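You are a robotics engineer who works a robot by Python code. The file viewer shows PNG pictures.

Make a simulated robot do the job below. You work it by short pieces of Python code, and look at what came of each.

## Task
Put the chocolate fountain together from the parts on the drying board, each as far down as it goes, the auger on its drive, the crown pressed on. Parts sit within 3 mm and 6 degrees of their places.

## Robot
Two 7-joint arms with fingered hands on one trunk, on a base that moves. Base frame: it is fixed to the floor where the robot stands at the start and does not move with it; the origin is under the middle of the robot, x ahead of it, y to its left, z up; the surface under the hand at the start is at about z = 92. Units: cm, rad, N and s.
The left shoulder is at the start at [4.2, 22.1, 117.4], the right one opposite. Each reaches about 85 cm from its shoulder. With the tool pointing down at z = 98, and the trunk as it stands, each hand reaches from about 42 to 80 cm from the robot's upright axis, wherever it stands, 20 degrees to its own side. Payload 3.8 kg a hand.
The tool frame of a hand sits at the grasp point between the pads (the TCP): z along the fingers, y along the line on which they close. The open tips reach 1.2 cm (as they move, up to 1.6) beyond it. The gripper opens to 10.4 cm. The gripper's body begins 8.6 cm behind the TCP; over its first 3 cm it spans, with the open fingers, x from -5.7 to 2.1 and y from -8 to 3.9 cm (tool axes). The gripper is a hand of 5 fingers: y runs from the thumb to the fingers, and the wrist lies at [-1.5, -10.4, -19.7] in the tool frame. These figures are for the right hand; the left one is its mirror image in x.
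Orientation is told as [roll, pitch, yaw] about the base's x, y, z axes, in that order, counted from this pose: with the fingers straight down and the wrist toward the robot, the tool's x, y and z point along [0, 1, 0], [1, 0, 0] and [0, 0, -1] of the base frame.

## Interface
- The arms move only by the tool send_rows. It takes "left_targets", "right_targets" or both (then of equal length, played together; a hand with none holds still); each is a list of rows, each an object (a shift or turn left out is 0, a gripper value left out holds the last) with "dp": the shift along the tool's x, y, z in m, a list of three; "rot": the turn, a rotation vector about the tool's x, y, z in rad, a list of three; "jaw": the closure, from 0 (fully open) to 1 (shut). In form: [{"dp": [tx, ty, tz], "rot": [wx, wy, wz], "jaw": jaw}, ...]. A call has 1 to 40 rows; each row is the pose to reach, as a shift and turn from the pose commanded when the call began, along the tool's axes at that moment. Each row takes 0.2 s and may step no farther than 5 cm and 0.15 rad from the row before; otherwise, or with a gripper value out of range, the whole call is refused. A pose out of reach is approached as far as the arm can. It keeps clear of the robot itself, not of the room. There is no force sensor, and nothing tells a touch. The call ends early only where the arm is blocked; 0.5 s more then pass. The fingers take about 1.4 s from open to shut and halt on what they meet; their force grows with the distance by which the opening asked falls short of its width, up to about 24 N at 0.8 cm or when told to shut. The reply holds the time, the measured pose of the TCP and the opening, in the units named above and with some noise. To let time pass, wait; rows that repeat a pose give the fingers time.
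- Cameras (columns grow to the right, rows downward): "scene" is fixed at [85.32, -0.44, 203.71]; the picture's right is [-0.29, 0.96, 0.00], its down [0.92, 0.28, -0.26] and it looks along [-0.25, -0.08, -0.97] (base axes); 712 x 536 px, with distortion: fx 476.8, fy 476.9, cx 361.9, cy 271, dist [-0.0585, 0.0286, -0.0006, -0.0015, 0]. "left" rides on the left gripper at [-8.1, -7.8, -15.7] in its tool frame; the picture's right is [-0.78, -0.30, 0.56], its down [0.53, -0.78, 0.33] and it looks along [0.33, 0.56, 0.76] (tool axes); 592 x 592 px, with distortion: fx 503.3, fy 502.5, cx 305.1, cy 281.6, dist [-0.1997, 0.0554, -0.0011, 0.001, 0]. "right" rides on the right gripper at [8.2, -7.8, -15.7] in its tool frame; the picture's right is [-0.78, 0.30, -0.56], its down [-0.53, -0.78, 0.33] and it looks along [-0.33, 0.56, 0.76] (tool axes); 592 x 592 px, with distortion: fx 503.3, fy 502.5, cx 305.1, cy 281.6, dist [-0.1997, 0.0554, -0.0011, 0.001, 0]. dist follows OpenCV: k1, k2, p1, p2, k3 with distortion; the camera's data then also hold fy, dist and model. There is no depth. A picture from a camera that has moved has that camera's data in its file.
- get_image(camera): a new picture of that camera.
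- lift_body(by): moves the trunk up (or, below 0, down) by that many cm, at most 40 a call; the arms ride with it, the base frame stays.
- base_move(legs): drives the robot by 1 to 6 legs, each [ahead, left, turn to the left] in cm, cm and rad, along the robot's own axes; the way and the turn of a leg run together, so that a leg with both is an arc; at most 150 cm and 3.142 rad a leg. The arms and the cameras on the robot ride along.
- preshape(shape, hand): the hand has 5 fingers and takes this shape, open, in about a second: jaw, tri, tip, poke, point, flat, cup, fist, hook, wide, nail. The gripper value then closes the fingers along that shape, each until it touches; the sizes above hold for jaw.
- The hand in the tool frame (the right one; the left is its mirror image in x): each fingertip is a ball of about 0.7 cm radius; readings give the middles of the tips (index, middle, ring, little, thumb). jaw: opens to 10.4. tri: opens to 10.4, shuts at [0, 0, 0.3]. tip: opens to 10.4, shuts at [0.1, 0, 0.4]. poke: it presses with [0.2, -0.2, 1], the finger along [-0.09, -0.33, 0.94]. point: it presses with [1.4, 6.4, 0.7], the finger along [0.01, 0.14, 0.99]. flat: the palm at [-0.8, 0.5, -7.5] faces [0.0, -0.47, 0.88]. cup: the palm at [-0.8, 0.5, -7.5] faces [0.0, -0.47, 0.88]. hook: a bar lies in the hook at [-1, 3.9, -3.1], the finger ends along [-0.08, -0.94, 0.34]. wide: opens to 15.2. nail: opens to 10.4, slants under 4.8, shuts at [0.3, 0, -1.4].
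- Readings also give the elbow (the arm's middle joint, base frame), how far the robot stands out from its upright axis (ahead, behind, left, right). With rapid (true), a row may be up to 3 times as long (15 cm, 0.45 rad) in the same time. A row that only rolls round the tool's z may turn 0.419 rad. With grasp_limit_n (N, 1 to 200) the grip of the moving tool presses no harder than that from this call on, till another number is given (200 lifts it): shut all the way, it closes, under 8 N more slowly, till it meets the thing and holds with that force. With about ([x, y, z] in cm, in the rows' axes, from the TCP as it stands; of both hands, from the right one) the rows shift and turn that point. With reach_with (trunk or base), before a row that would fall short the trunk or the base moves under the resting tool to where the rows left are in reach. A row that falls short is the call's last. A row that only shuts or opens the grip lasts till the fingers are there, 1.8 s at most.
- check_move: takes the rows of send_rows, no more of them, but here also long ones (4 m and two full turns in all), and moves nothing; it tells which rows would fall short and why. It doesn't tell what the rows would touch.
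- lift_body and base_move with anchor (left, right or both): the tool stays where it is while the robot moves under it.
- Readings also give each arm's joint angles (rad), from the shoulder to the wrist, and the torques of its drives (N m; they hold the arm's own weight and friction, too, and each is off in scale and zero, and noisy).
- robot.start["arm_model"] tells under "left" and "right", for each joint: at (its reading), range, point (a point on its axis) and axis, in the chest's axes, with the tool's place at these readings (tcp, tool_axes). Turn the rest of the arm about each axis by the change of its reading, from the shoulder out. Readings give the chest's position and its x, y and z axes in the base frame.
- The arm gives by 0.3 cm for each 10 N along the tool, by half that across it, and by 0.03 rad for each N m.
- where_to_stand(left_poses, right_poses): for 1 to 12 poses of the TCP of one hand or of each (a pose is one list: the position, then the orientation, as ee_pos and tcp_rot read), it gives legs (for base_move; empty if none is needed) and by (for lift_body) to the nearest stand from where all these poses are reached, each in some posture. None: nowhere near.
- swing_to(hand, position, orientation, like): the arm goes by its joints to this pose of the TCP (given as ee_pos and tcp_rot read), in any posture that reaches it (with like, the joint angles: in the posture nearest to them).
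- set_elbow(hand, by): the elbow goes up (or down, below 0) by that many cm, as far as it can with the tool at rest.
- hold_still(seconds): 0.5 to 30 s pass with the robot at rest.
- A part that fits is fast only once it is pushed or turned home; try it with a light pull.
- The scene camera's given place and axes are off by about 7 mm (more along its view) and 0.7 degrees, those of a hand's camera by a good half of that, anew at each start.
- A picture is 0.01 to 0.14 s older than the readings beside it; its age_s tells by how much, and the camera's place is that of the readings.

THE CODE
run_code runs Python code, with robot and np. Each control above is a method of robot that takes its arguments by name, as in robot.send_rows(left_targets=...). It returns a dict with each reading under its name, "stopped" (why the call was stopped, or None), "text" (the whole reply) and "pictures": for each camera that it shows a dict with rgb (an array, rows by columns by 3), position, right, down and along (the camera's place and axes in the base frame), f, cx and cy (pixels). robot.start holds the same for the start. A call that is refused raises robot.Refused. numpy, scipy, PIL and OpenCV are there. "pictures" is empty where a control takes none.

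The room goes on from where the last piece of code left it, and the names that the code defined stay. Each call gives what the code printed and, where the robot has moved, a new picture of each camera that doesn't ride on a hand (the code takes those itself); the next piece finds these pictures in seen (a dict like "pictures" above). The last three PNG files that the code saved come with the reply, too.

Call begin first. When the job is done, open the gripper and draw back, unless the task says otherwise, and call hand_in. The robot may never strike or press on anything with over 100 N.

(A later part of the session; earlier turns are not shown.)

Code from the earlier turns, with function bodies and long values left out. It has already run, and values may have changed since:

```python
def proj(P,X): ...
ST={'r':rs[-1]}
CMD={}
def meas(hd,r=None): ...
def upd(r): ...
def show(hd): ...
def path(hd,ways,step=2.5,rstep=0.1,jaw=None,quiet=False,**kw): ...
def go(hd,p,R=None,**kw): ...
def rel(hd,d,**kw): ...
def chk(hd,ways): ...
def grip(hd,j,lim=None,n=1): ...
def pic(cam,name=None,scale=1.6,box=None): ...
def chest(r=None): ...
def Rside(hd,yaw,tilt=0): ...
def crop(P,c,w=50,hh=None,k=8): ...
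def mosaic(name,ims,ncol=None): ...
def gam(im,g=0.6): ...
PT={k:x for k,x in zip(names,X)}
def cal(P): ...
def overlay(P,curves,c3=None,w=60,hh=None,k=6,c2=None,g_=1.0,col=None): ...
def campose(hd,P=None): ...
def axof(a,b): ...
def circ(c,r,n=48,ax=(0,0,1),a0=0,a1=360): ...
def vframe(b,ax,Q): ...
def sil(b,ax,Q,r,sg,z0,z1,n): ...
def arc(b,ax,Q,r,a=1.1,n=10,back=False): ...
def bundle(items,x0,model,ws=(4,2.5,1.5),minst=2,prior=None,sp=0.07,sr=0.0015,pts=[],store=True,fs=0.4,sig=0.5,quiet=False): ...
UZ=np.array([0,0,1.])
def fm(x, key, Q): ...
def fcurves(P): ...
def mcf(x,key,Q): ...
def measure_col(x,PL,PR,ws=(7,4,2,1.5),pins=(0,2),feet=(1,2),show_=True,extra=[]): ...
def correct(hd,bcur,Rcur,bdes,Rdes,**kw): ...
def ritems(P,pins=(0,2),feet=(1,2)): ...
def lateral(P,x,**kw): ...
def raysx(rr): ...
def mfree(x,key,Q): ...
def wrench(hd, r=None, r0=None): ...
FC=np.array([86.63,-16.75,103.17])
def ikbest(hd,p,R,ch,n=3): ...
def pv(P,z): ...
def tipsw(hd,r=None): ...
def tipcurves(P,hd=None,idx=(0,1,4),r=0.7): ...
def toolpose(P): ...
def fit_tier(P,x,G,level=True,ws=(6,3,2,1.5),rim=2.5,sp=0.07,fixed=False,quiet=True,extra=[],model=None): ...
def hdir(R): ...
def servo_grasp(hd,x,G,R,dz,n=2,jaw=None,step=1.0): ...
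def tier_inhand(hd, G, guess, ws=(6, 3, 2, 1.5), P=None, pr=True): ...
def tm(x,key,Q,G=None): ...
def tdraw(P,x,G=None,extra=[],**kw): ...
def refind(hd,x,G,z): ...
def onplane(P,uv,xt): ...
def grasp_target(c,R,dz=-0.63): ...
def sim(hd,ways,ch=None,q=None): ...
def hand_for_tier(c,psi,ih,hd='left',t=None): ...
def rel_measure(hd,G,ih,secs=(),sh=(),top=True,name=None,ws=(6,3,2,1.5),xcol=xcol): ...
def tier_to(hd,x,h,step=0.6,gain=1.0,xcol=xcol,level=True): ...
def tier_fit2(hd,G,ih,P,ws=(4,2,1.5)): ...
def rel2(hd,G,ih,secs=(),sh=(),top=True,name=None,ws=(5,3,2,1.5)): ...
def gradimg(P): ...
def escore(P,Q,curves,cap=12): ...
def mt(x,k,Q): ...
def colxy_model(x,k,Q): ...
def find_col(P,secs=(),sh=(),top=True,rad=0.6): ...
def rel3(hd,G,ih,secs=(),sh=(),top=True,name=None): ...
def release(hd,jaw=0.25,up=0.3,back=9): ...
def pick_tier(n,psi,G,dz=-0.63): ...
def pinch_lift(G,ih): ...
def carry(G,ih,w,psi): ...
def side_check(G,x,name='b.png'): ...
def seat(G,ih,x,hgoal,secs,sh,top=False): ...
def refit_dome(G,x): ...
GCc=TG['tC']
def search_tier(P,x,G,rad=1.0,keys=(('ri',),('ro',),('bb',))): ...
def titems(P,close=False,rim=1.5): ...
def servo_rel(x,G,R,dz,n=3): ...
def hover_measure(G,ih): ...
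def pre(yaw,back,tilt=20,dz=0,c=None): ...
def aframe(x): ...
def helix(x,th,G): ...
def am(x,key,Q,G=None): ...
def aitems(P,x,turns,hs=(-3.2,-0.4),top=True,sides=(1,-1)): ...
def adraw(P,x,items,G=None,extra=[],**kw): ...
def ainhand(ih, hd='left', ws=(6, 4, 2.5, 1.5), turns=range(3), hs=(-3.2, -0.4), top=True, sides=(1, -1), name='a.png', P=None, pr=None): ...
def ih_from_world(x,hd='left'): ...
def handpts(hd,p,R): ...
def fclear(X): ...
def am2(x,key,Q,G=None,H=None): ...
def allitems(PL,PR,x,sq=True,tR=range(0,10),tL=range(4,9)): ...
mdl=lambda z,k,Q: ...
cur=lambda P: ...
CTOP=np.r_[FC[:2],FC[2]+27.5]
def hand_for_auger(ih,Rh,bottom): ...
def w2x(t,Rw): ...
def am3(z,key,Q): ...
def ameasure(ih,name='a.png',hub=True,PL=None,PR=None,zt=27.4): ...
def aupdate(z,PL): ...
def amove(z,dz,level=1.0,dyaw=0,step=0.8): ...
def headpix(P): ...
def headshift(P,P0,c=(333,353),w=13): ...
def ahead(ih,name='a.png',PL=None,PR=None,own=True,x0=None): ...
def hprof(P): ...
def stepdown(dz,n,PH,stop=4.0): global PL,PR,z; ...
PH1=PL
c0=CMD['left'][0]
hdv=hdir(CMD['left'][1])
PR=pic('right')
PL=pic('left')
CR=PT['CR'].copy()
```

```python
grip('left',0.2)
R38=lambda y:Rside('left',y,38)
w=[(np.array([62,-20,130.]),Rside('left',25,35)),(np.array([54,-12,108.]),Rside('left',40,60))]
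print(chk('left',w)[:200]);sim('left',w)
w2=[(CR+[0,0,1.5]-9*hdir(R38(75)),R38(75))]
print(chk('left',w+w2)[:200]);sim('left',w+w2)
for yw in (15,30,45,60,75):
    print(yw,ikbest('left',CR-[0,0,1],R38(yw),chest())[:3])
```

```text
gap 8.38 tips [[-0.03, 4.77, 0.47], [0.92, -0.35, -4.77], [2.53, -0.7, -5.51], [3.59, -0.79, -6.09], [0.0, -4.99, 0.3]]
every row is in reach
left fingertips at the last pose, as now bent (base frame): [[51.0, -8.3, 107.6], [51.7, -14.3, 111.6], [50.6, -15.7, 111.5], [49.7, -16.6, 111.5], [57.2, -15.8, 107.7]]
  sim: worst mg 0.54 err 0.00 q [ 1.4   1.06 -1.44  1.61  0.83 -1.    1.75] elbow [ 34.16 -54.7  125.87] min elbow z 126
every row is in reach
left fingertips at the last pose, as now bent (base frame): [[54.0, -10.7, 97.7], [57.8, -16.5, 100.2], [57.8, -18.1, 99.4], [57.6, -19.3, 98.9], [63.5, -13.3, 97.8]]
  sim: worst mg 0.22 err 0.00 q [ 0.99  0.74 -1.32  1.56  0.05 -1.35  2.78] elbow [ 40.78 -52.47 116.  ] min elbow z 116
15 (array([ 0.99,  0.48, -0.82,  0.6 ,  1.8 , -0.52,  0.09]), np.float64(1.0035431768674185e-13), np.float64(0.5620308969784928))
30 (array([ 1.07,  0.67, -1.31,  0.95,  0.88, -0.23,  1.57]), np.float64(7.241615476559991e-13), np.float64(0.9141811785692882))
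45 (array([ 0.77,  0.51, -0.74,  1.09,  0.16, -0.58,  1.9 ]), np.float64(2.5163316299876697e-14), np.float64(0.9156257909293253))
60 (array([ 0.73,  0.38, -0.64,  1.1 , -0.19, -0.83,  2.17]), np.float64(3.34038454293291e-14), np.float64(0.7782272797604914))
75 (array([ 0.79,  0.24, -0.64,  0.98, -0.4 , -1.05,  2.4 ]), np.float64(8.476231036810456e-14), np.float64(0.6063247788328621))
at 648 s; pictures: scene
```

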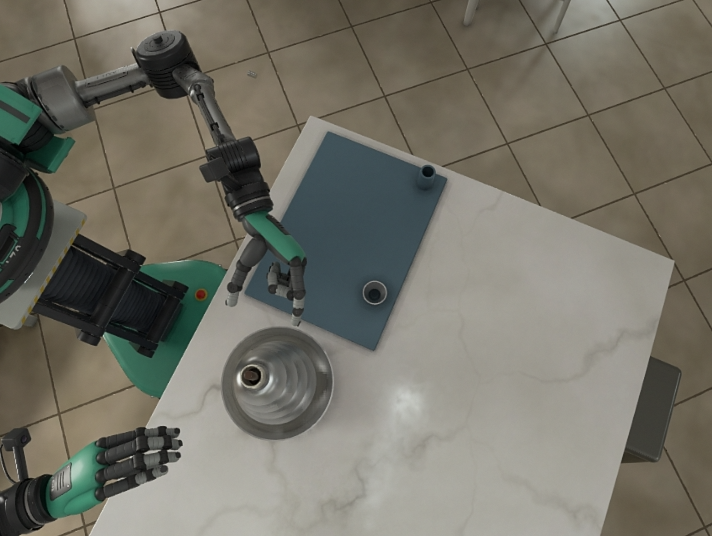

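```python
R1=Rside('left',35,70);R2=Rside('left',65,30)
w=[(np.array([62,-20,130.]),Rside('left',25,35)),(np.array([57,-10,112.]),Rside('left',35,60)),(CR-7*R1[:,2],R1)]
t=chk('left',w);print(t[:30])
if 'every row' in t:path('left',w,step=3,rstep=0.1)
upd(robot.hold_still(seconds=0.5));PC1=pic('left')
w=[(CR-8*Rside('left',50,50)[:,2],Rside('left',50,50)),(CR-9*hdir(R2)+[0,0,3],R2)]
t=chk('left',w);print(t[:30]);sim('left',w)
if 'every row' in t:path('left',w,step=2,rstep=0.1)
upd(robot.hold_still(seconds=0.5));PC2=pic('left')
mosaic('a.png',[gam(crop(P,proj(cal(P),CR-[0,0,1.3])[0],85,85,5)[0],0.7) for P in (PC1,PC2)])
```

```text
every row is in reach
left fin
left [58.96, -5.07, 103.1] [-0.349, 0.004, 2.181] gap 8.41 q [1.445, 0.644, -1.548, 1.072, 0.932, -0.956, 1.487] elbow [43.68, -47.29, 125.33] base [77.6, -78.12, 1.454] chest [77.47, -80.38, 128.96]
   err [-0.13 -0.19  0.02] [-0.003, -0.002, -0.001]
every row is in reach
left fin
  sim: worst mg 0.15 err 0.00 q [ 0.91  0.89 -1.28  1.64 -0.09 -1.08  2.85] elbow [ 37.07 -55.11 116.55] min elbow z 117
left [57.15, -11.75, 99.57] [-1.043, 0.0, 2.703] gap 8.41 q [1.011, 0.911, -1.408, 1.642, -0.054, -1.084, 2.908] elbow [36.72, -54.41, 118.04] base [77.6, -78.12, 1.454] chest [77.54, -80.41, 128.92]
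   err [-0.1  -0.09  0.07] [-0.004, 0.002, -0.002]
at 656 s; pictures: scene, a.png
```

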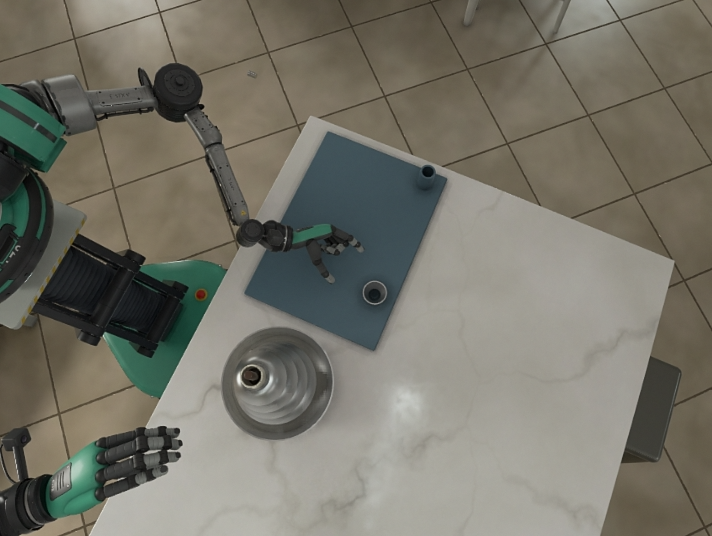

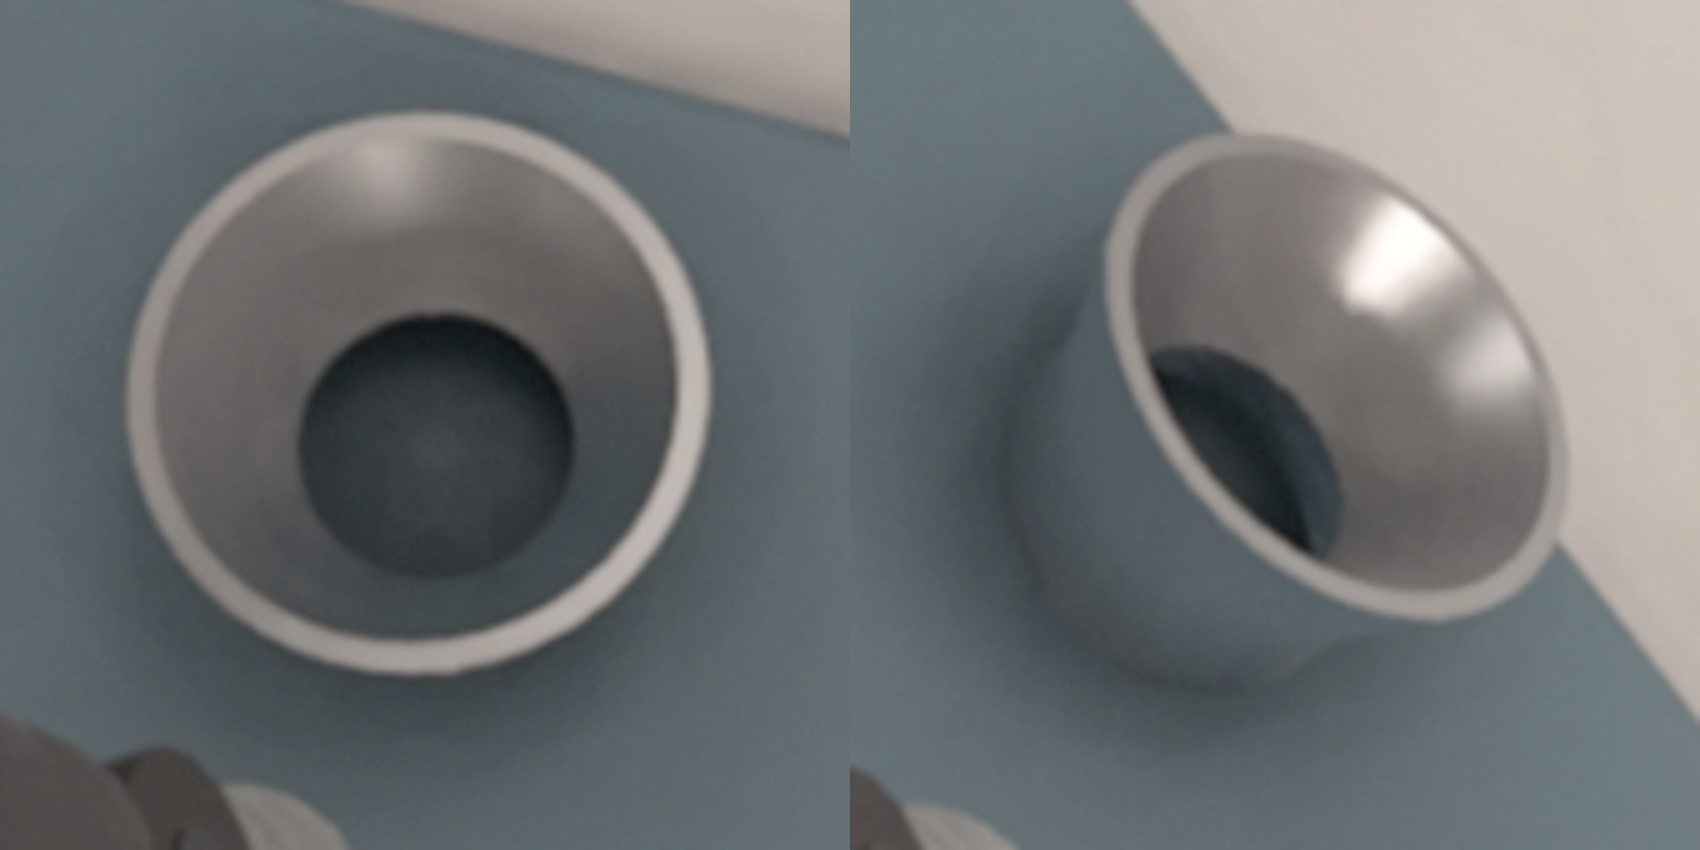

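```python
def km(x,key,Q,G=None):
    G=GK if G is None else G   # ro, ri, throat r, throat depth, bore r, height, outer r
    c=x[:3];ax=axof(x[3],x[4]);k=key[0]
    if k=='ro':return circ(c,G[0],40,ax)
    if k=='ri':return circ(c,G[1],40,ax)
    if k=='rob':return arc(c,ax,Q,G[0],key[1],30,back=True)
    if k=='rib':return arc(c,ax,Q,G[1],key[1],30,back=True)
    if k=='rof':return arc(c,ax,Q,G[0],key[1],20)
    if k=='rif':return arc(c,ax,Q,G[1],key[1],20)
    if k=='th':return arc(c-G[3]*ax,ax,Q,G[2],key[1],24,back=True)
    if k=='bb':return arc(c-G[5]*ax,ax,Q,G[4],key[1],14,back=True)
    if k=='os':return sil(c-G[5]*ax,ax,Q,G[6],key[1],0.15,1.4,8)
    if k=='ob':return arc(c-G[5]*ax,ax,Q,G[6],key[1],20)
GK=np.array([2.68,2.43,1.35,2.0,1.76,3.5,2.1])
xk=np.r_[CR,0,0]
for P in (PC1,PC2):
    Q=cal(P);best=max((escore(P,Q,[km(np.r_[CR+[a,b,0],0,0],(k,),Q) for k in('ro','ri')]),a,b) for a in np.arange(-.6,.61,.05) for b in np.arange(-.6,.61,.05));print(best)
its=[(P,(k,),'abs') for P in (PC1,PC2) for k in('ro','ri')]
z=bundle(its,np.r_[CR,GK[:2]],lambda z,k,Q:km(np.r_[z[:3],0,0],k,Q,np.r_[z[3:5],GK[2:]]),ws=(3,2,1.5));xk[:3]=z[:3];GK[:2]=z[3:5]
its2=[(PC1,('th',3.1),'abs'),(PC2,('th',1.2),'abs')]
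z=bundle(its+its2,np.r_[xk[:3],GK[:4]],lambda z,k,Q:km(np.r_[z[:3],0,0],k,Q,np.r_[z[3:7],GK[4:]]),ws=(4,2,1.5));xk[:3]=z[:3];GK[:4]=z[3:7]
GK[5]=xk[2]-93.05
def kdraw(P,x,extra=[],keys=[('ro',),('ri',),('th',3.1),('bb',0.6),('os',1),('os',-1),('ob',1.5)],**kw):
    Q=cal(P);return overlay(P,[np.vstack([km(x,k,Q) for k in keys])]+extra,**kw)
mosaic('a.png',[kdraw(P,xk,c3=CR-[0,0,1.3],w=85,k=5,g_=0.7) for P in (PC1,PC2)]);print(GK)
```

```text
(np.float64(8.86919612052291), np.float64(0.1500000000000007), np.float64(0.1500000000000007))
(np.float64(9.67169973708856), np.float64(0.10000000000000064), np.float64(0.10000000000000064))
bundle [61.023, -3.404, 96.477, 2.823, 2.551] 
  sd [0.057, 0.111, 0.157, 0.02, 0.018] n 155 med 0.1
bundle [61.02, -3.391, 96.463, 2.826, 2.553, 1.449, 2.21] 
  sd [0.057, 0.11, 0.156, 0.02, 0.018, 0.012, 0.021] n 203 med 0.1
[2.83 2.55 1.45 2.21 1.76 3.41 2.1 ]
at 656 s; pictures: a.png
```

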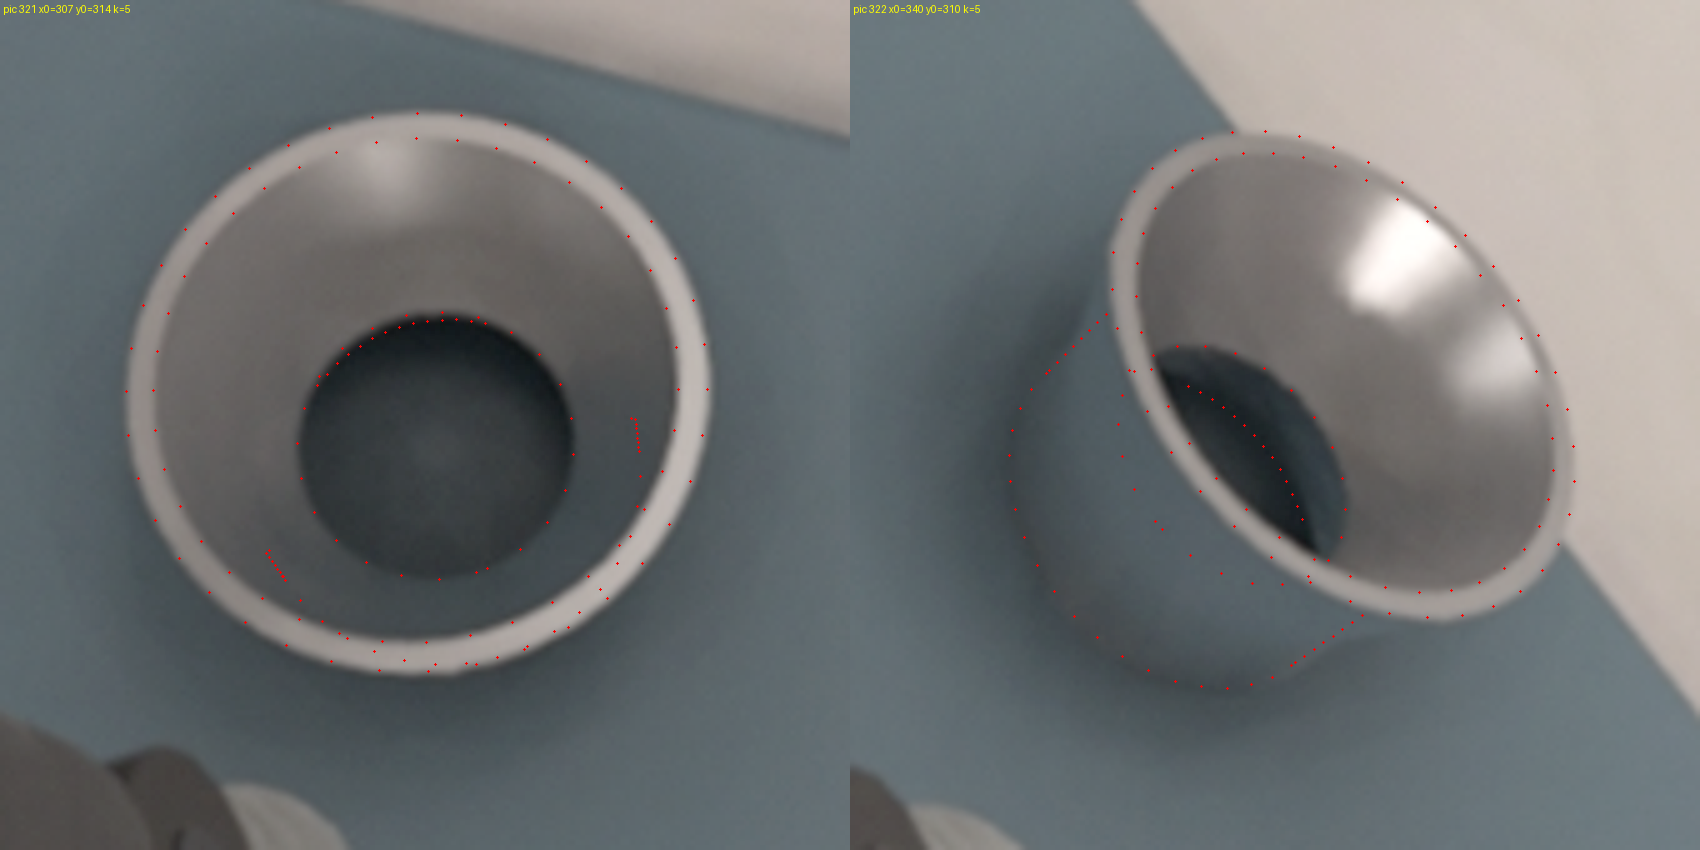

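```python
KEYS=[('ro',),('ri',),('th',1.3)]
def kfit(P,x0,keys=KEYS,ws=(5,3,2,1.5),level=False,zfix=None,search=0.0):
    Q=cal(P);x0=np.array(x0[:5],float)
    if search:
        best=max((escore(P,Q,[km(x0+[a,b,0,0,0],k,Q) for k in keys[:2]]),a,b) for a in np.arange(-search,search+.01,.06) for b in np.arange(-search,search+.01,.06));x0[:2]+=best[1:];ws=(2,1.5)
    pr=lambda z:np.r_[z[3:5]/(0.001 if level else 0.1),(z[2]-(x0[2] if zfix is None else zfix))/(0.5 if zfix is None else 0.05)]
    return bundle([(P,k,'abs') for k in keys],x0,km,ws=ws,sp=0.002,sr=1e-4,quiet=True,store=False,prior=pr)
def kinhand(ih,name='a.png',P=None,keys=KEYS,**kw):
    P=P or pic('left');p,R=campose('left',P);c=p+R@ih[0];ax=R@ih[1]
    x=kfit(P,np.r_[c,ax[:2]/ax[2]],keys,**kw);c=R.T@(x[:3]-p);a=R.T@axof(x[3],x[4])
    print('t',ST['r']['t'],'inhand',c,np.round(a,3).tolist(),'world',x[:3],'tilt',np.degrees(x[3:5]),'gap',ST['r']['left_finger_gap'])
    if name:kdraw(P,x,extra=[tipcurves(P,idx=(0,4))],keys=keys,c2=(320,360),w=140,hh=130,k=3,g_=0.8).save(name)
    return (c,a),x,P
xk[2]=96.47;Rk=Rside('left',50,38)
w=[(grasp_target(xk,Rk,6)-4*hdir(Rk),Rk),(grasp_target(xk,Rk,2.0),Rk)]
t=chk('left',w+[(grasp_target(xk,Rk,-0.63),Rk)]);print(t[:30]);sim('left',w)
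path('left',w,step=1.5,rstep=0.07,jaw=0.2);upd(robot.hold_still(seconds=0.5))
P=pic('left');x=kfit(P,xk,level=True,search=0.5);print(x)
kdraw(P,x,extra=[tipcurves(P,idx=(0,4))],keys=KEYS,c2=(320,380),w=150,hh=140,k=3,g_=0.8).save('a.png')
```

```text
every row is in reach
left fin
  sim: worst mg 0.32 err 0.00 q [ 1.06  0.68 -1.28  1.19  0.21 -0.69  2.38] elbow [ 42.41 -50.72 117.08] min elbow z 117
left [60.68, -3.62, 98.29] [-0.906, 0.002, 2.448] gap 8.41 q [1.114, 0.693, -1.367, 1.194, 0.229, -0.688, 2.433] elbow [42.13, -50.5, 118.12] base [77.6, -78.12, 1.454] chest [77.56, -80.38, 128.92]
   err [-0.11 -0.08 -0.18] [-0.002, -0.001, 0.005]
[61.09 -3.46 96.54 -0.    0.  ]
at 659 s; pictures: scene, a.png
```

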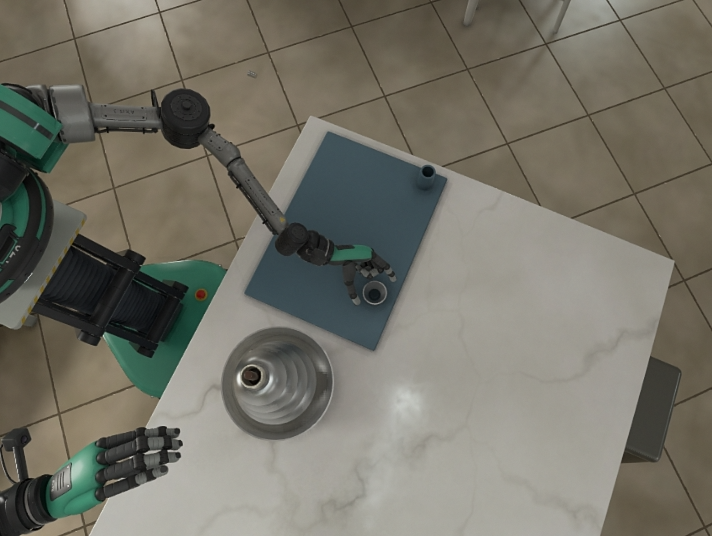

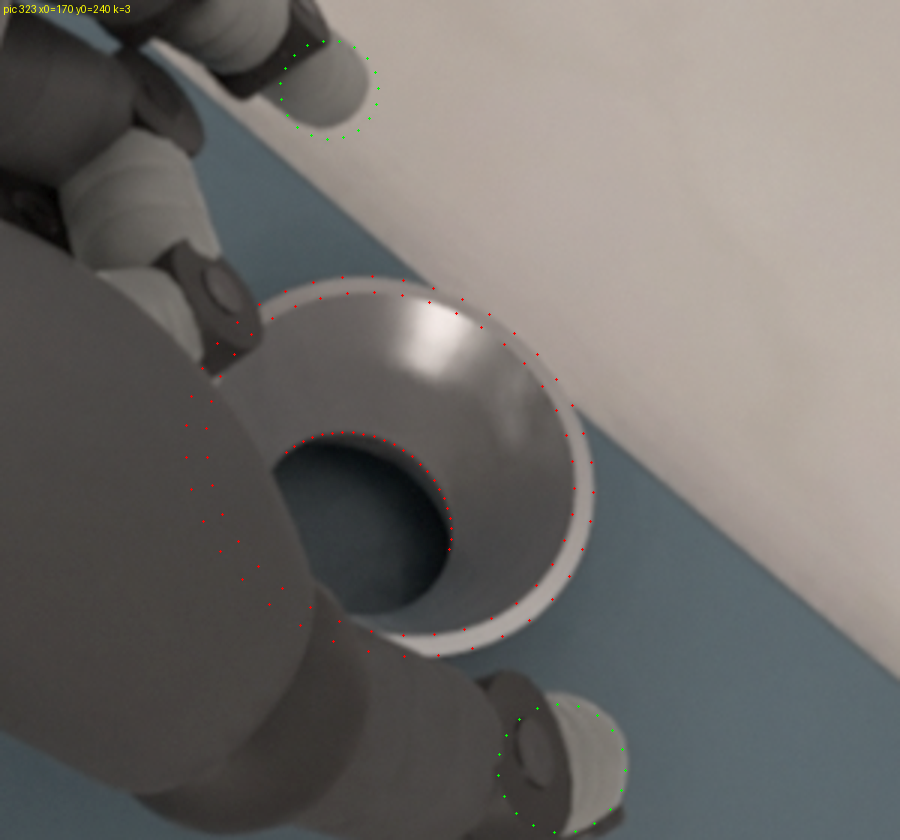

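```python
for i in range(3):
    p,Rt=campose('left',P);e=grasp_target(x,Rk,-0.63)-p;print('x',x[:3],'err',e)
    if np.linalg.norm(e)<0.1:break
    go('left',CMD['left'][0]+e,step=0.5,quiet=True)
    P=pic('left');x=kfit(P,x,level=True,search=0.4)
p,Rt=campose('left',P);ihK=(Rt.T@(x[:3]-p),Rt.T@UZ)
grip('left',1-5.9/10.3,lim=8)
ihK,x,P=kinhand(ihK,name='c.png')
if np.abs(x[:2]-xk[:2]).max()<0.5:
    grip('left',1-4.25/10.3,lim=8);upd(robot.hold_still(seconds=1.5));print(ST['r']['left_fingertips'])
    ihK,x,P=kinhand(ihK,ws=(8,5,3,2,1.5),name='b.png')
    rel('left',(0,0,1.4),step=0.35,quiet=True)
    ihK,x,P=kinhand(ihK,ws=(8,5,3,2,1.5))
    upd(robot.hold_still(seconds=4))
    ihK,x,P=kinhand(ihK)
```

```text
x [61.09 -3.46 96.54] err [ 0.08  0.03 -2.64]
x [61.02 -3.53 96.49] err [ 0.01 -0.01 -0.  ]
gap 6.26 tips [[-0.02, 3.75, 0.4], [0.92, -0.35, -4.77], [2.46, -0.75, -5.62], [3.65, -0.82, -6.2], [0.02, -3.85, 0.28]]
t 661.7 inhand [-0.72  0.01 -0.41] [-0.756, -0.028, -0.654] world [60.83 -3.59 96.66] tilt [-0.7  -3.07] gap 6.26
gap 4.62 tips [[0.02, 2.68, 0.42], [0.9, -0.32, -4.85], [2.44, -0.72, -5.76], [3.59, -0.79, -6.44], [0.06, -3.2, 0.37]]
[[0.19, 2.82, 0.38], [0.94, -0.22, -5.74], [2.45, -0.35, -6.5], [3.68, -0.56, -6.96], [0.06, -3.2, 0.37]]
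t 664.3 inhand [-0.78 -0.03 -0.21] [-0.794, 0.0, -0.608] world [60.98 -3.46 96.55] tilt [0.29 0.6 ] gap 4.45
t 665.6 inhand [-0.81 -0.03 -0.13] [-0.797, -0.008, -0.604] world [60.97 -3.28 97.9 ] tilt [0.8  0.53] gap 4.28
t 669.6 inhand [-0.85 -0.   -0.24] [-0.804, -0.015, -0.594] world [60.9  -3.31 98.02] tilt [1.59 0.75] gap 4.4
at 670 s; pictures: scene, c.png, b.png, a.png
```

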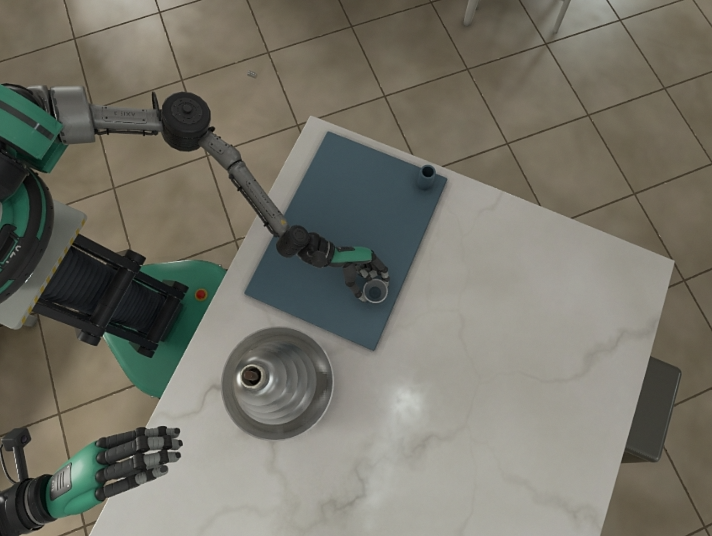

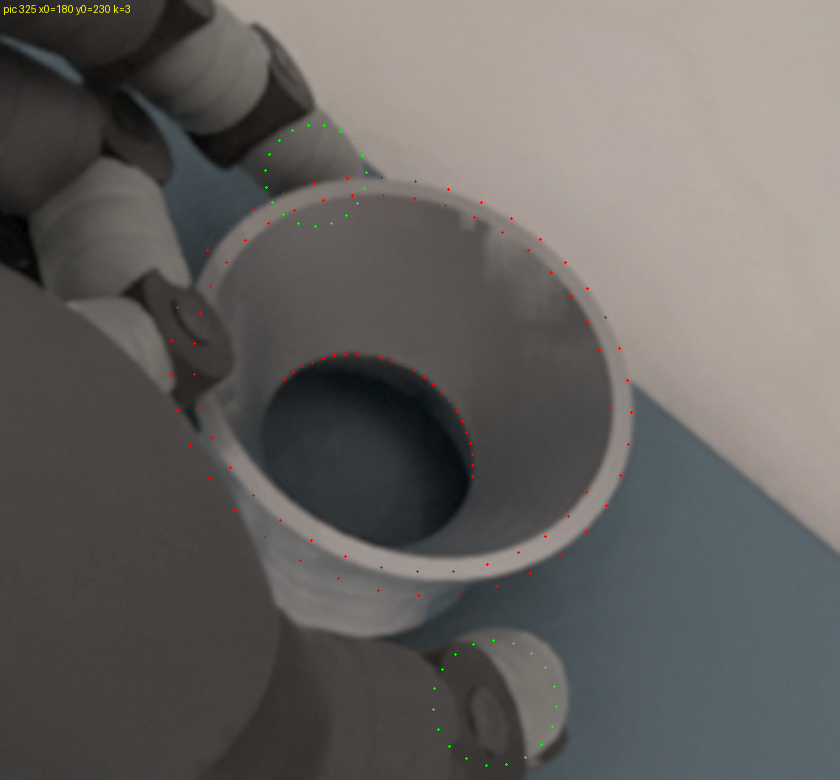

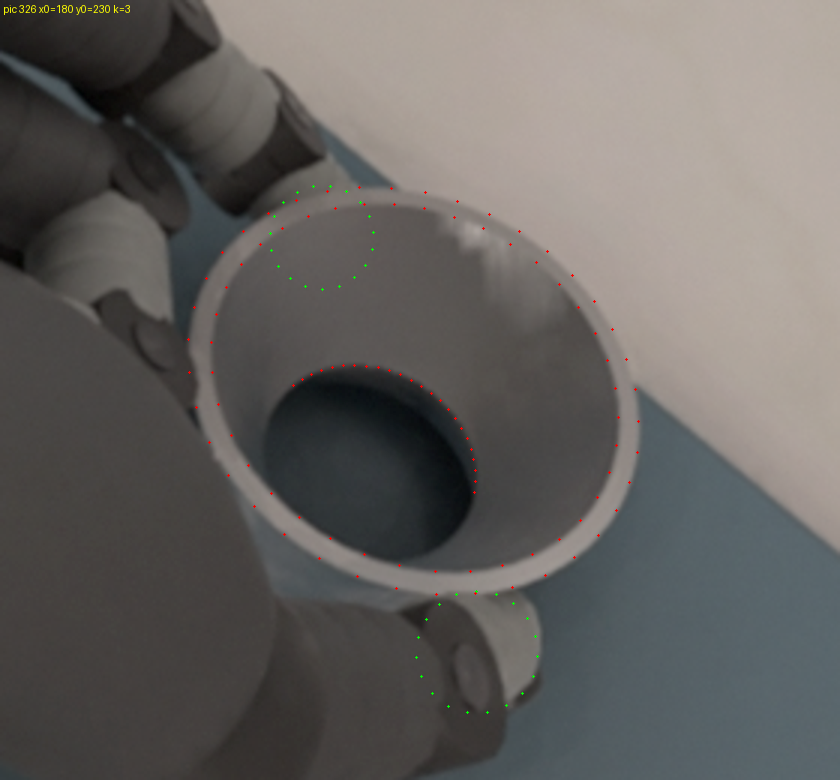

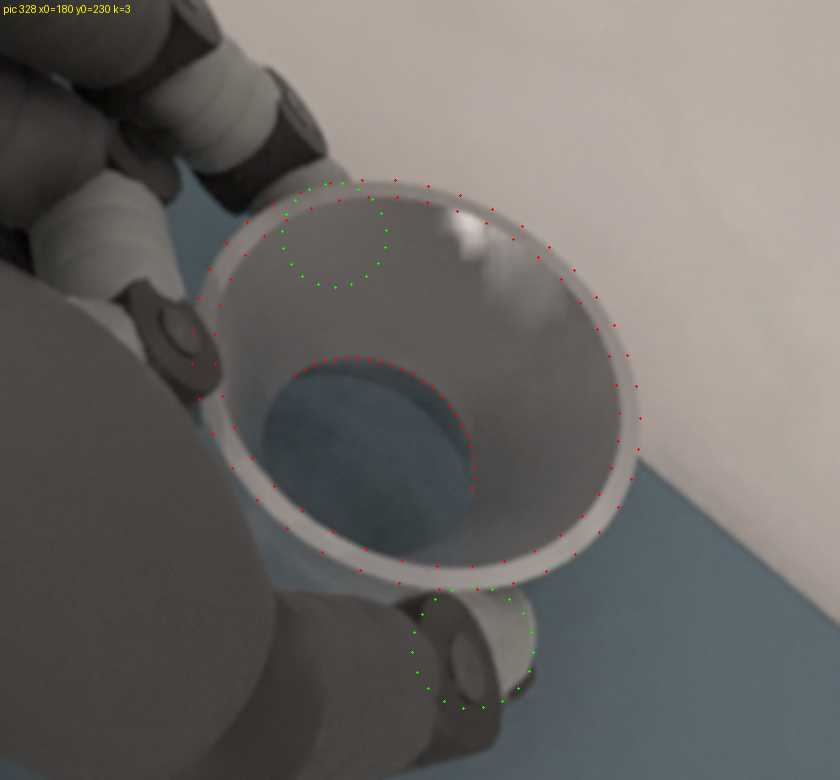

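```python
grip('left',1-3.7/10.3,lim=8);upd(robot.hold_still(seconds=1.5));print(ST['r']['left_fingertips'])
ihK,x,P=kinhand(ihK,name='b.png')
for i in range(2):
    upd(robot.hold_still(seconds=4));ihK,x,P=kinhand(ihK)
print(ST['r']['left_fingertips'])
```

```text
gap 4.27 tips [[-0.06, 2.68, 0.45], [0.91, -0.3, -5.83], [2.53, -0.51, -6.43], [3.6, -0.7, -6.96], [0.01, -3.1, 0.25]]
[[0.04, 2.75, 0.41], [0.89, -0.22, -5.77], [2.49, -0.52, -6.45], [3.6, -0.7, -6.96], [0.01, -3.1, 0.25]]
t 671.8 inhand [-0.91 -0.04 -0.28] [-0.8, -0.011, -0.6] world [60.92 -3.33 98.1 ] tilt [1.14 0.59] gap 4.27
t 675.8 inhand [-0.94 -0.02 -0.29] [-0.796, 0.001, -0.605] world [60.92 -3.3  98.13] tilt [0.38 0.8 ] gap 4.22
t 679.8 inhand [-0.91 -0.03 -0.3 ] [-0.799, -0.008, -0.601] world [60.92 -3.33 98.11] tilt [0.95 0.69] gap 4.22
[[0.04, 2.75, 0.41], [0.89, -0.22, -5.77], [2.49, -0.42, -6.63], [3.68, -0.47, -7.08], [0.01, -3.1, 0.34]]
at 680 s; pictures: scene, b.png, a.png
```

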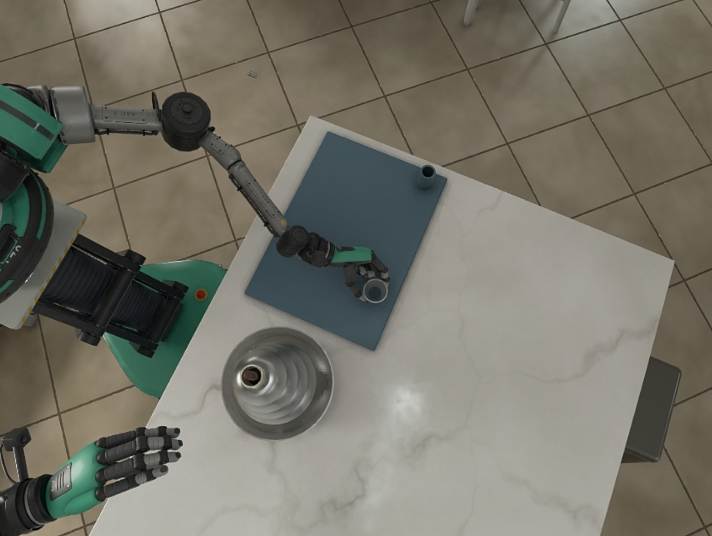

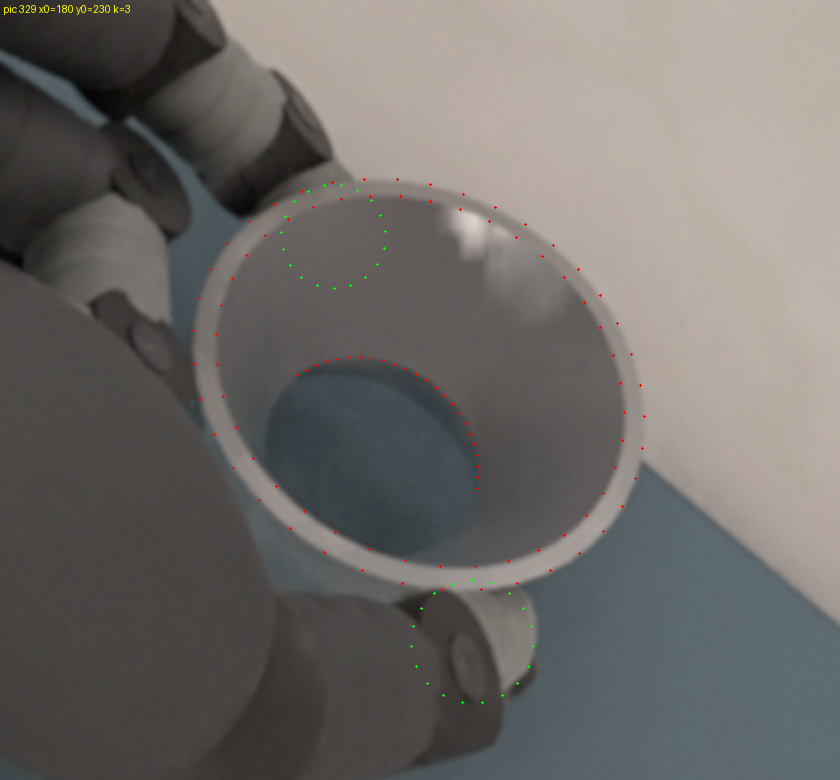

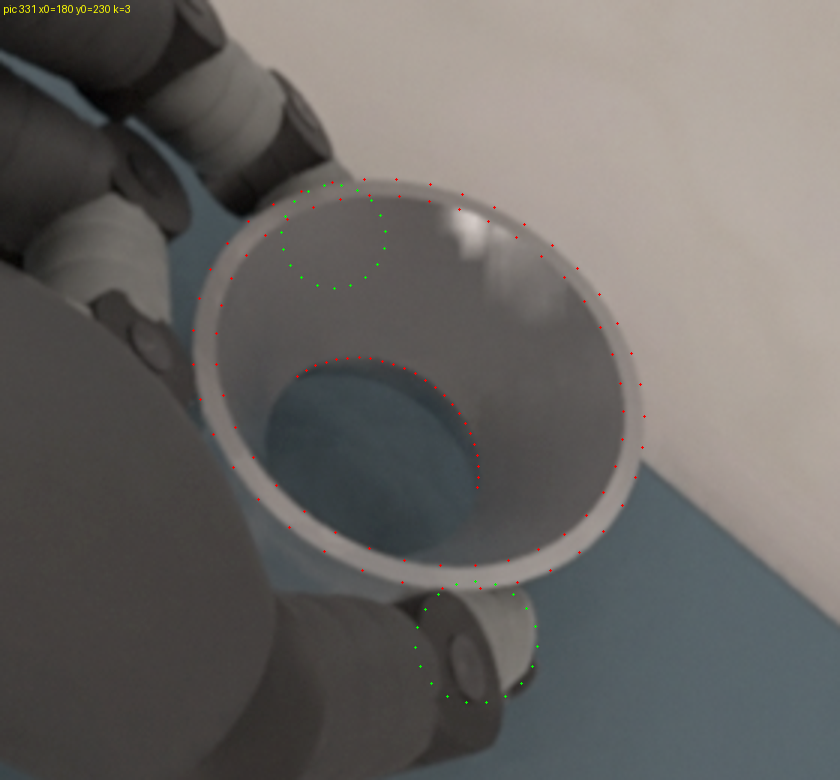

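```python
w=[hand_for_tier([61,-5,112],45,ihK),hand_for_tier([66,-11,131],30,ihK),hand_for_tier([76,-15,139],20,ihK),hand_for_tier(np.r_[FC[:2]+[-0.12,-0.04],138.5],15,ihK)]
t=chk('left',w);print(t[:30]);sim('left',w)
if 'every row' in t:
    for wp in w:
        r=path('left',[wp],step=2,rstep=0.05,quiet=True)
        ihK,x,P=kinhand(ihK,name=None)
        if r['stopped'] or ST['r']['left_finger_gap']<3.9 or np.linalg.norm(meas('left')[0]-CMD['left'][0])>1: raise Exception('check')
    upd(robot.hold_still(seconds=0.5));ihK,x,PL=kinhand(ihK,name=None);PR=pic('right');show('left')
    mosaic('a.png',[kdraw(PL,x,keys=KEYS,extra=[circ(CTOP,1.7,30)],c2=(290,400),w=150,hh=140,k=3,g_=0.8),kdraw(PR,x,extra=[circ(CTOP,1.7,30)],c3=CTOP+[0,0,4],w=110,hh=105,k=4,g_=0.8)])
```

```text
every row is in reach
left fin
  sim: worst mg 0.63 err 0.00 q [ 1.68  0.48 -1.1   1.47  1.05 -1.16  1.7 ] elbow [ 48.09 -45.91 132.28] min elbow z 119
t 681.7 inhand [-0.94 -0.   -0.27] [-0.795, -0.003, -0.606] world [ 60.92  -5.06 112.04] tilt [-0.23  0.12] gap 4.22
t 684.5 inhand [-0.92 -0.02 -0.29] [-0.799, -0.011, -0.602] world [ 65.98 -10.98 130.98] tilt [ 0.24 -0.12] gap 4.22
t 686.3 inhand [-0.93 -0.02 -0.3 ] [-0.8, -0.01, -0.6] world [ 76.1  -14.94 138.95] tilt [0.44 0.02] gap 4.22
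t 688.0 inhand [-0.97  0.01 -0.3 ] [-0.796, 0.002, -0.606] world [ 86.64 -16.68 138.44] tilt [-0.67  0.7 ] gap 4.24
t 688.5 inhand [-0.97  0.01 -0.3 ] [-0.796, 0.003, -0.606] world [ 86.6  -16.67 138.41] tilt [-0.73  0.76] gap 4.24
left [86.09, -16.77, 137.5] [-0.927, 0.014, 1.836] gap 4.24 q [1.785, 0.515, -1.246, 1.468, 1.141, -1.082, 1.744] elbow [47.3, -46.49, 134.31] base [77.6, -78.12, 1.454] chest [77.46, -80.35, 128.5]
at 688 s; pictures: scene, a.png
```

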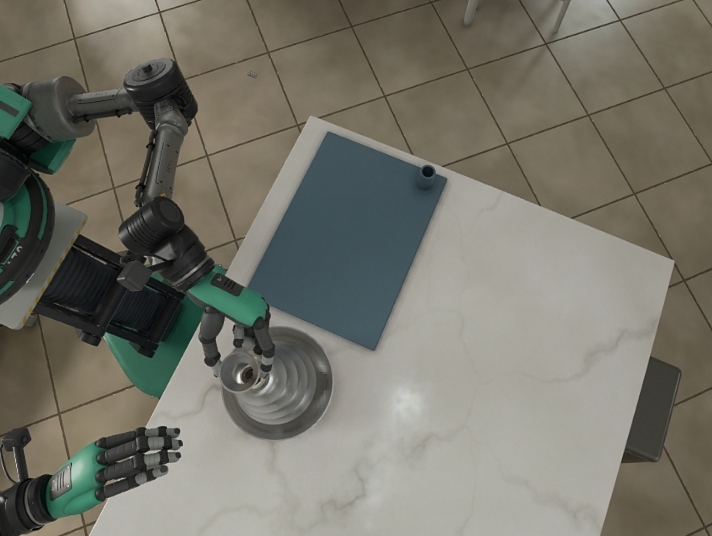

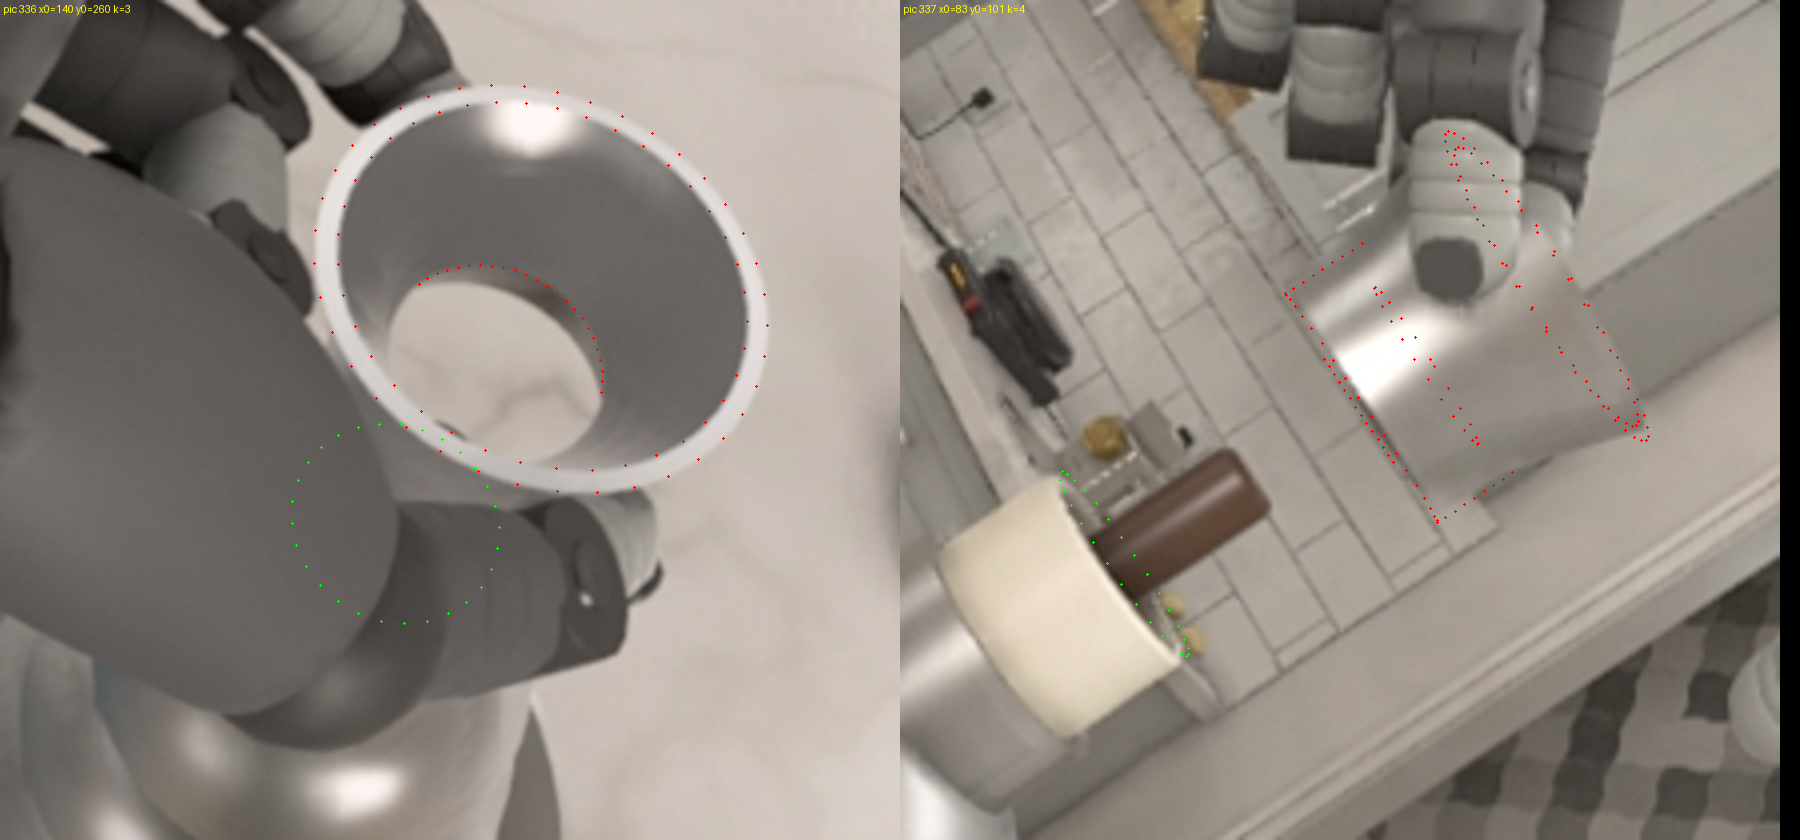

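```python
def km2(z,key,Q):
    k=key[0];c=np.r_[FC[:2],FC[2]+z[5]]
    if k=='cs':return sil(c,UZ,Q,1.70,key[1],-1.8,key[2],8)
    if k=='cf':return arc(c,UZ,Q,1.6,1.1,10)
    if k=='cb':
        d,u,D=vframe(c,UZ,Q);t=np.linspace(key[2],key[3],10)[:,None];return c+key[1]*(np.sin(t)*u+np.cos(t)*d)
    if k=='rt':
        d,u,D=vframe(z[:3],axof(z[3],z[4]),Q);t=np.linspace(key[1],key[2],10)[:,None];return z[:3]+GK[0]*(np.sin(t)*u-np.cos(t)*d)
    return km(z[:5],key,Q,np.r_[GK[:5],z[6],z[7]])
def kmeasure(ih,own_col=True,name='a.png',PL=None,PR=None,cs_top=-0.3,cf=True):
    PL=PL or pic('left');PR=PR or pic('right')
    ih,x,_=kinhand(ih,name=None,P=PL)
    its=[(PL,k,'abs') for k in KEYS]+[(PR,('os',1),'abs'),(PR,('os',-1),'abs'),(PR,('ob',1.3),'abs'),(PR,('cs',1,cs_top),'abs'),(PR,('cs',-1,cs_top),'abs')]
    if cf:its+=[(PR,('cf',),'abs')]
    if own_col:its+=[(PL,('cb',r_,a,b),'abs') for r_ in (1.7,) for a,b in((-1.0,-0.45),(0.45,1.0))]
    z0=np.r_[x,27.42,GK[5],GK[6]]
    z=bundle(its,z0,km2,ws=(4,3,2,1.5),sp=0.1,sr=0.002,quiet=True,prior=lambda z:np.r_[(z[5]-27.42)/0.05,(z[6]-GK[5])/0.05,(z[7]-GK[6])/0.03])
    ax=axof(z[3],z[4]);b=z[:3]-z[6]*ax;d,u,D=vframe(FC,UZ,cal(PR))
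    print('   bottom off',b[:2]-FC[:2],'lateral %.2f along %.2f'%((b-FC)@u,(b-FC)@d),'over col %.2f'%(b[2]-FC[2]-z[5]),'tilt',np.degrees(z[3:5]),'H %.2f ro %.2f'%(z[6],z[7]),'e',np.round(PL['e'][:3],2),np.round(PR['e'][:3],2))
    cur=lambda P:[np.vstack([km2(z,k,cal(P)) for P_,k,_ in its if P_ is P])]
    if name:mosaic(name,[overlay(PL,cur(PL),c2=(320,355),w=85,hh=85,k=5,g_=0.8),overlay(PR,cur(PR),c3=CTOP+[0,0,1],w=85,hh=85,k=5,g_=0.8)])
    return ih,z,b,PL,PR
rel('left',(-0.05,-0.08,134.5-x[2]),step=0.6,quiet=True);upd(robot.hold_still(seconds=0.5))
ihK,z,b,PL,PR=kmeasure(ihK)
```

```text
t 690.8 inhand [-0.94 -0.01 -0.3 ] [-0.798, -0.004, -0.603] world [ 86.38 -16.76 134.55] tilt [-0.36  0.34] gap 4.24
   bottom off [-0.17 -0.13] lateral -0.21 along -0.01 over col 0.60 tilt [-0.38  0.35] H 3.41 ro 2.13 e [ 0.04 -0.09  0.04] [0.02 0.08 0.01]
at 691 s; pictures: scene, a.png
```

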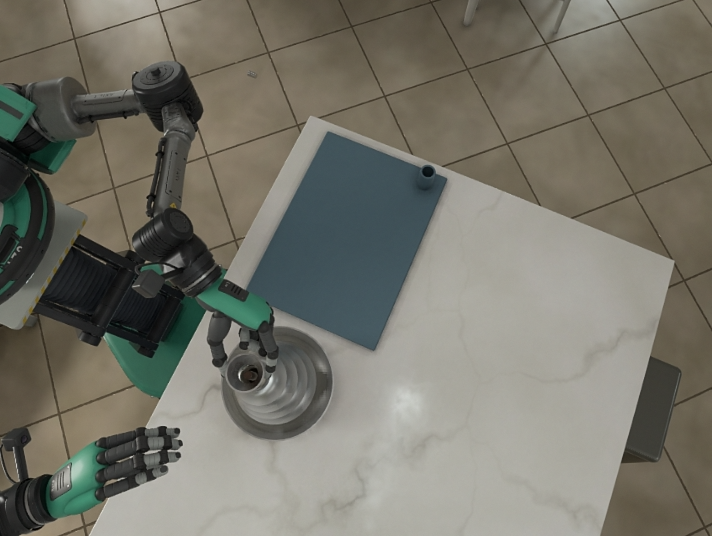

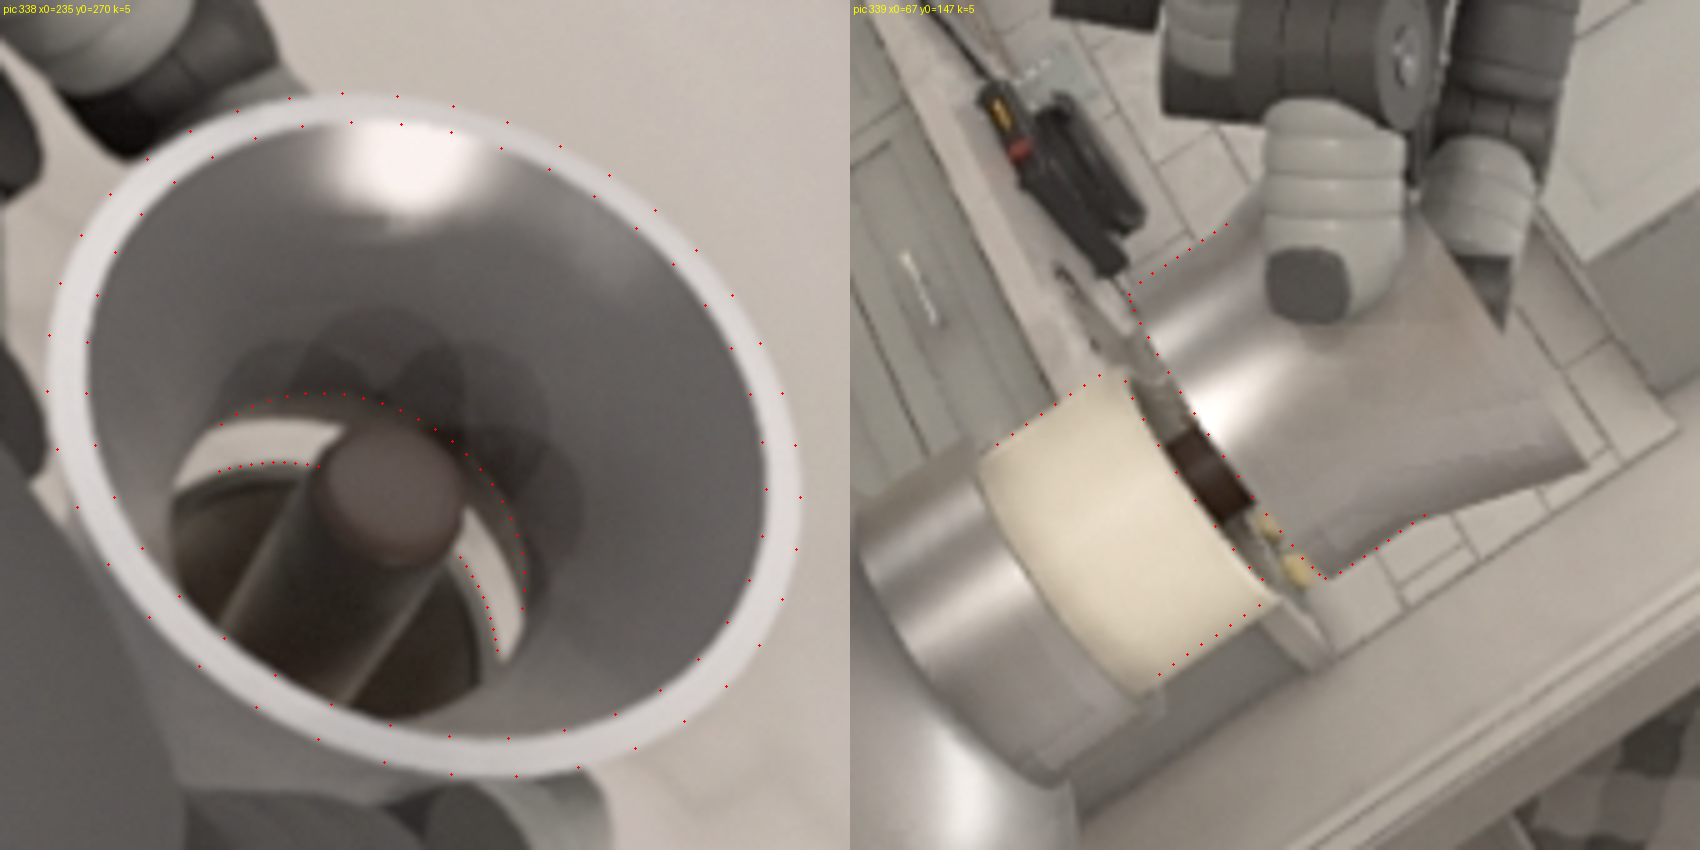

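```python
for i in range(3):
    gapz=b[2]-FC[2]-z[5]
    rel('left',np.r_[FC[:2]-b[:2],-max(0,gapz-0.3)],step=0.2,quiet=True);upd(robot.hold_still(seconds=0.5))
    ihK,z,b,PL,PR=kmeasure(ihK)
    if np.linalg.norm(b[:2]-FC[:2])<0.05:break
r0=ST['r']
```

```text
t 691.9 inhand [-0.93  0.   -0.29] [-0.797, -0.007, -0.604] world [ 86.63 -16.69 134.3 ] tilt [-0.33  0.06] gap 4.24
   bottom off [ 0.06 -0.02] lateral 0.04 along -0.05 over col 0.27 tilt [-0.23  0.12] H 3.42 ro 2.13 e [ 0.05 -0.06 -0.02] [0.   0.1  0.02]
t 693.0 inhand [-0.94 -0.   -0.29] [-0.797, -0.006, -0.604] world [ 86.59 -16.65 134.25] tilt [-0.38  0.23] gap 4.24
   bottom off [-0.02 -0.01] lateral -0.02 along 0.01 over col 0.32 tilt [-0.31  0.27] H 3.41 ro 2.13 e [-0.01 -0.08  0.06] [0.01 0.09 0.01]
at 693 s; pictures: scene, a.png
```

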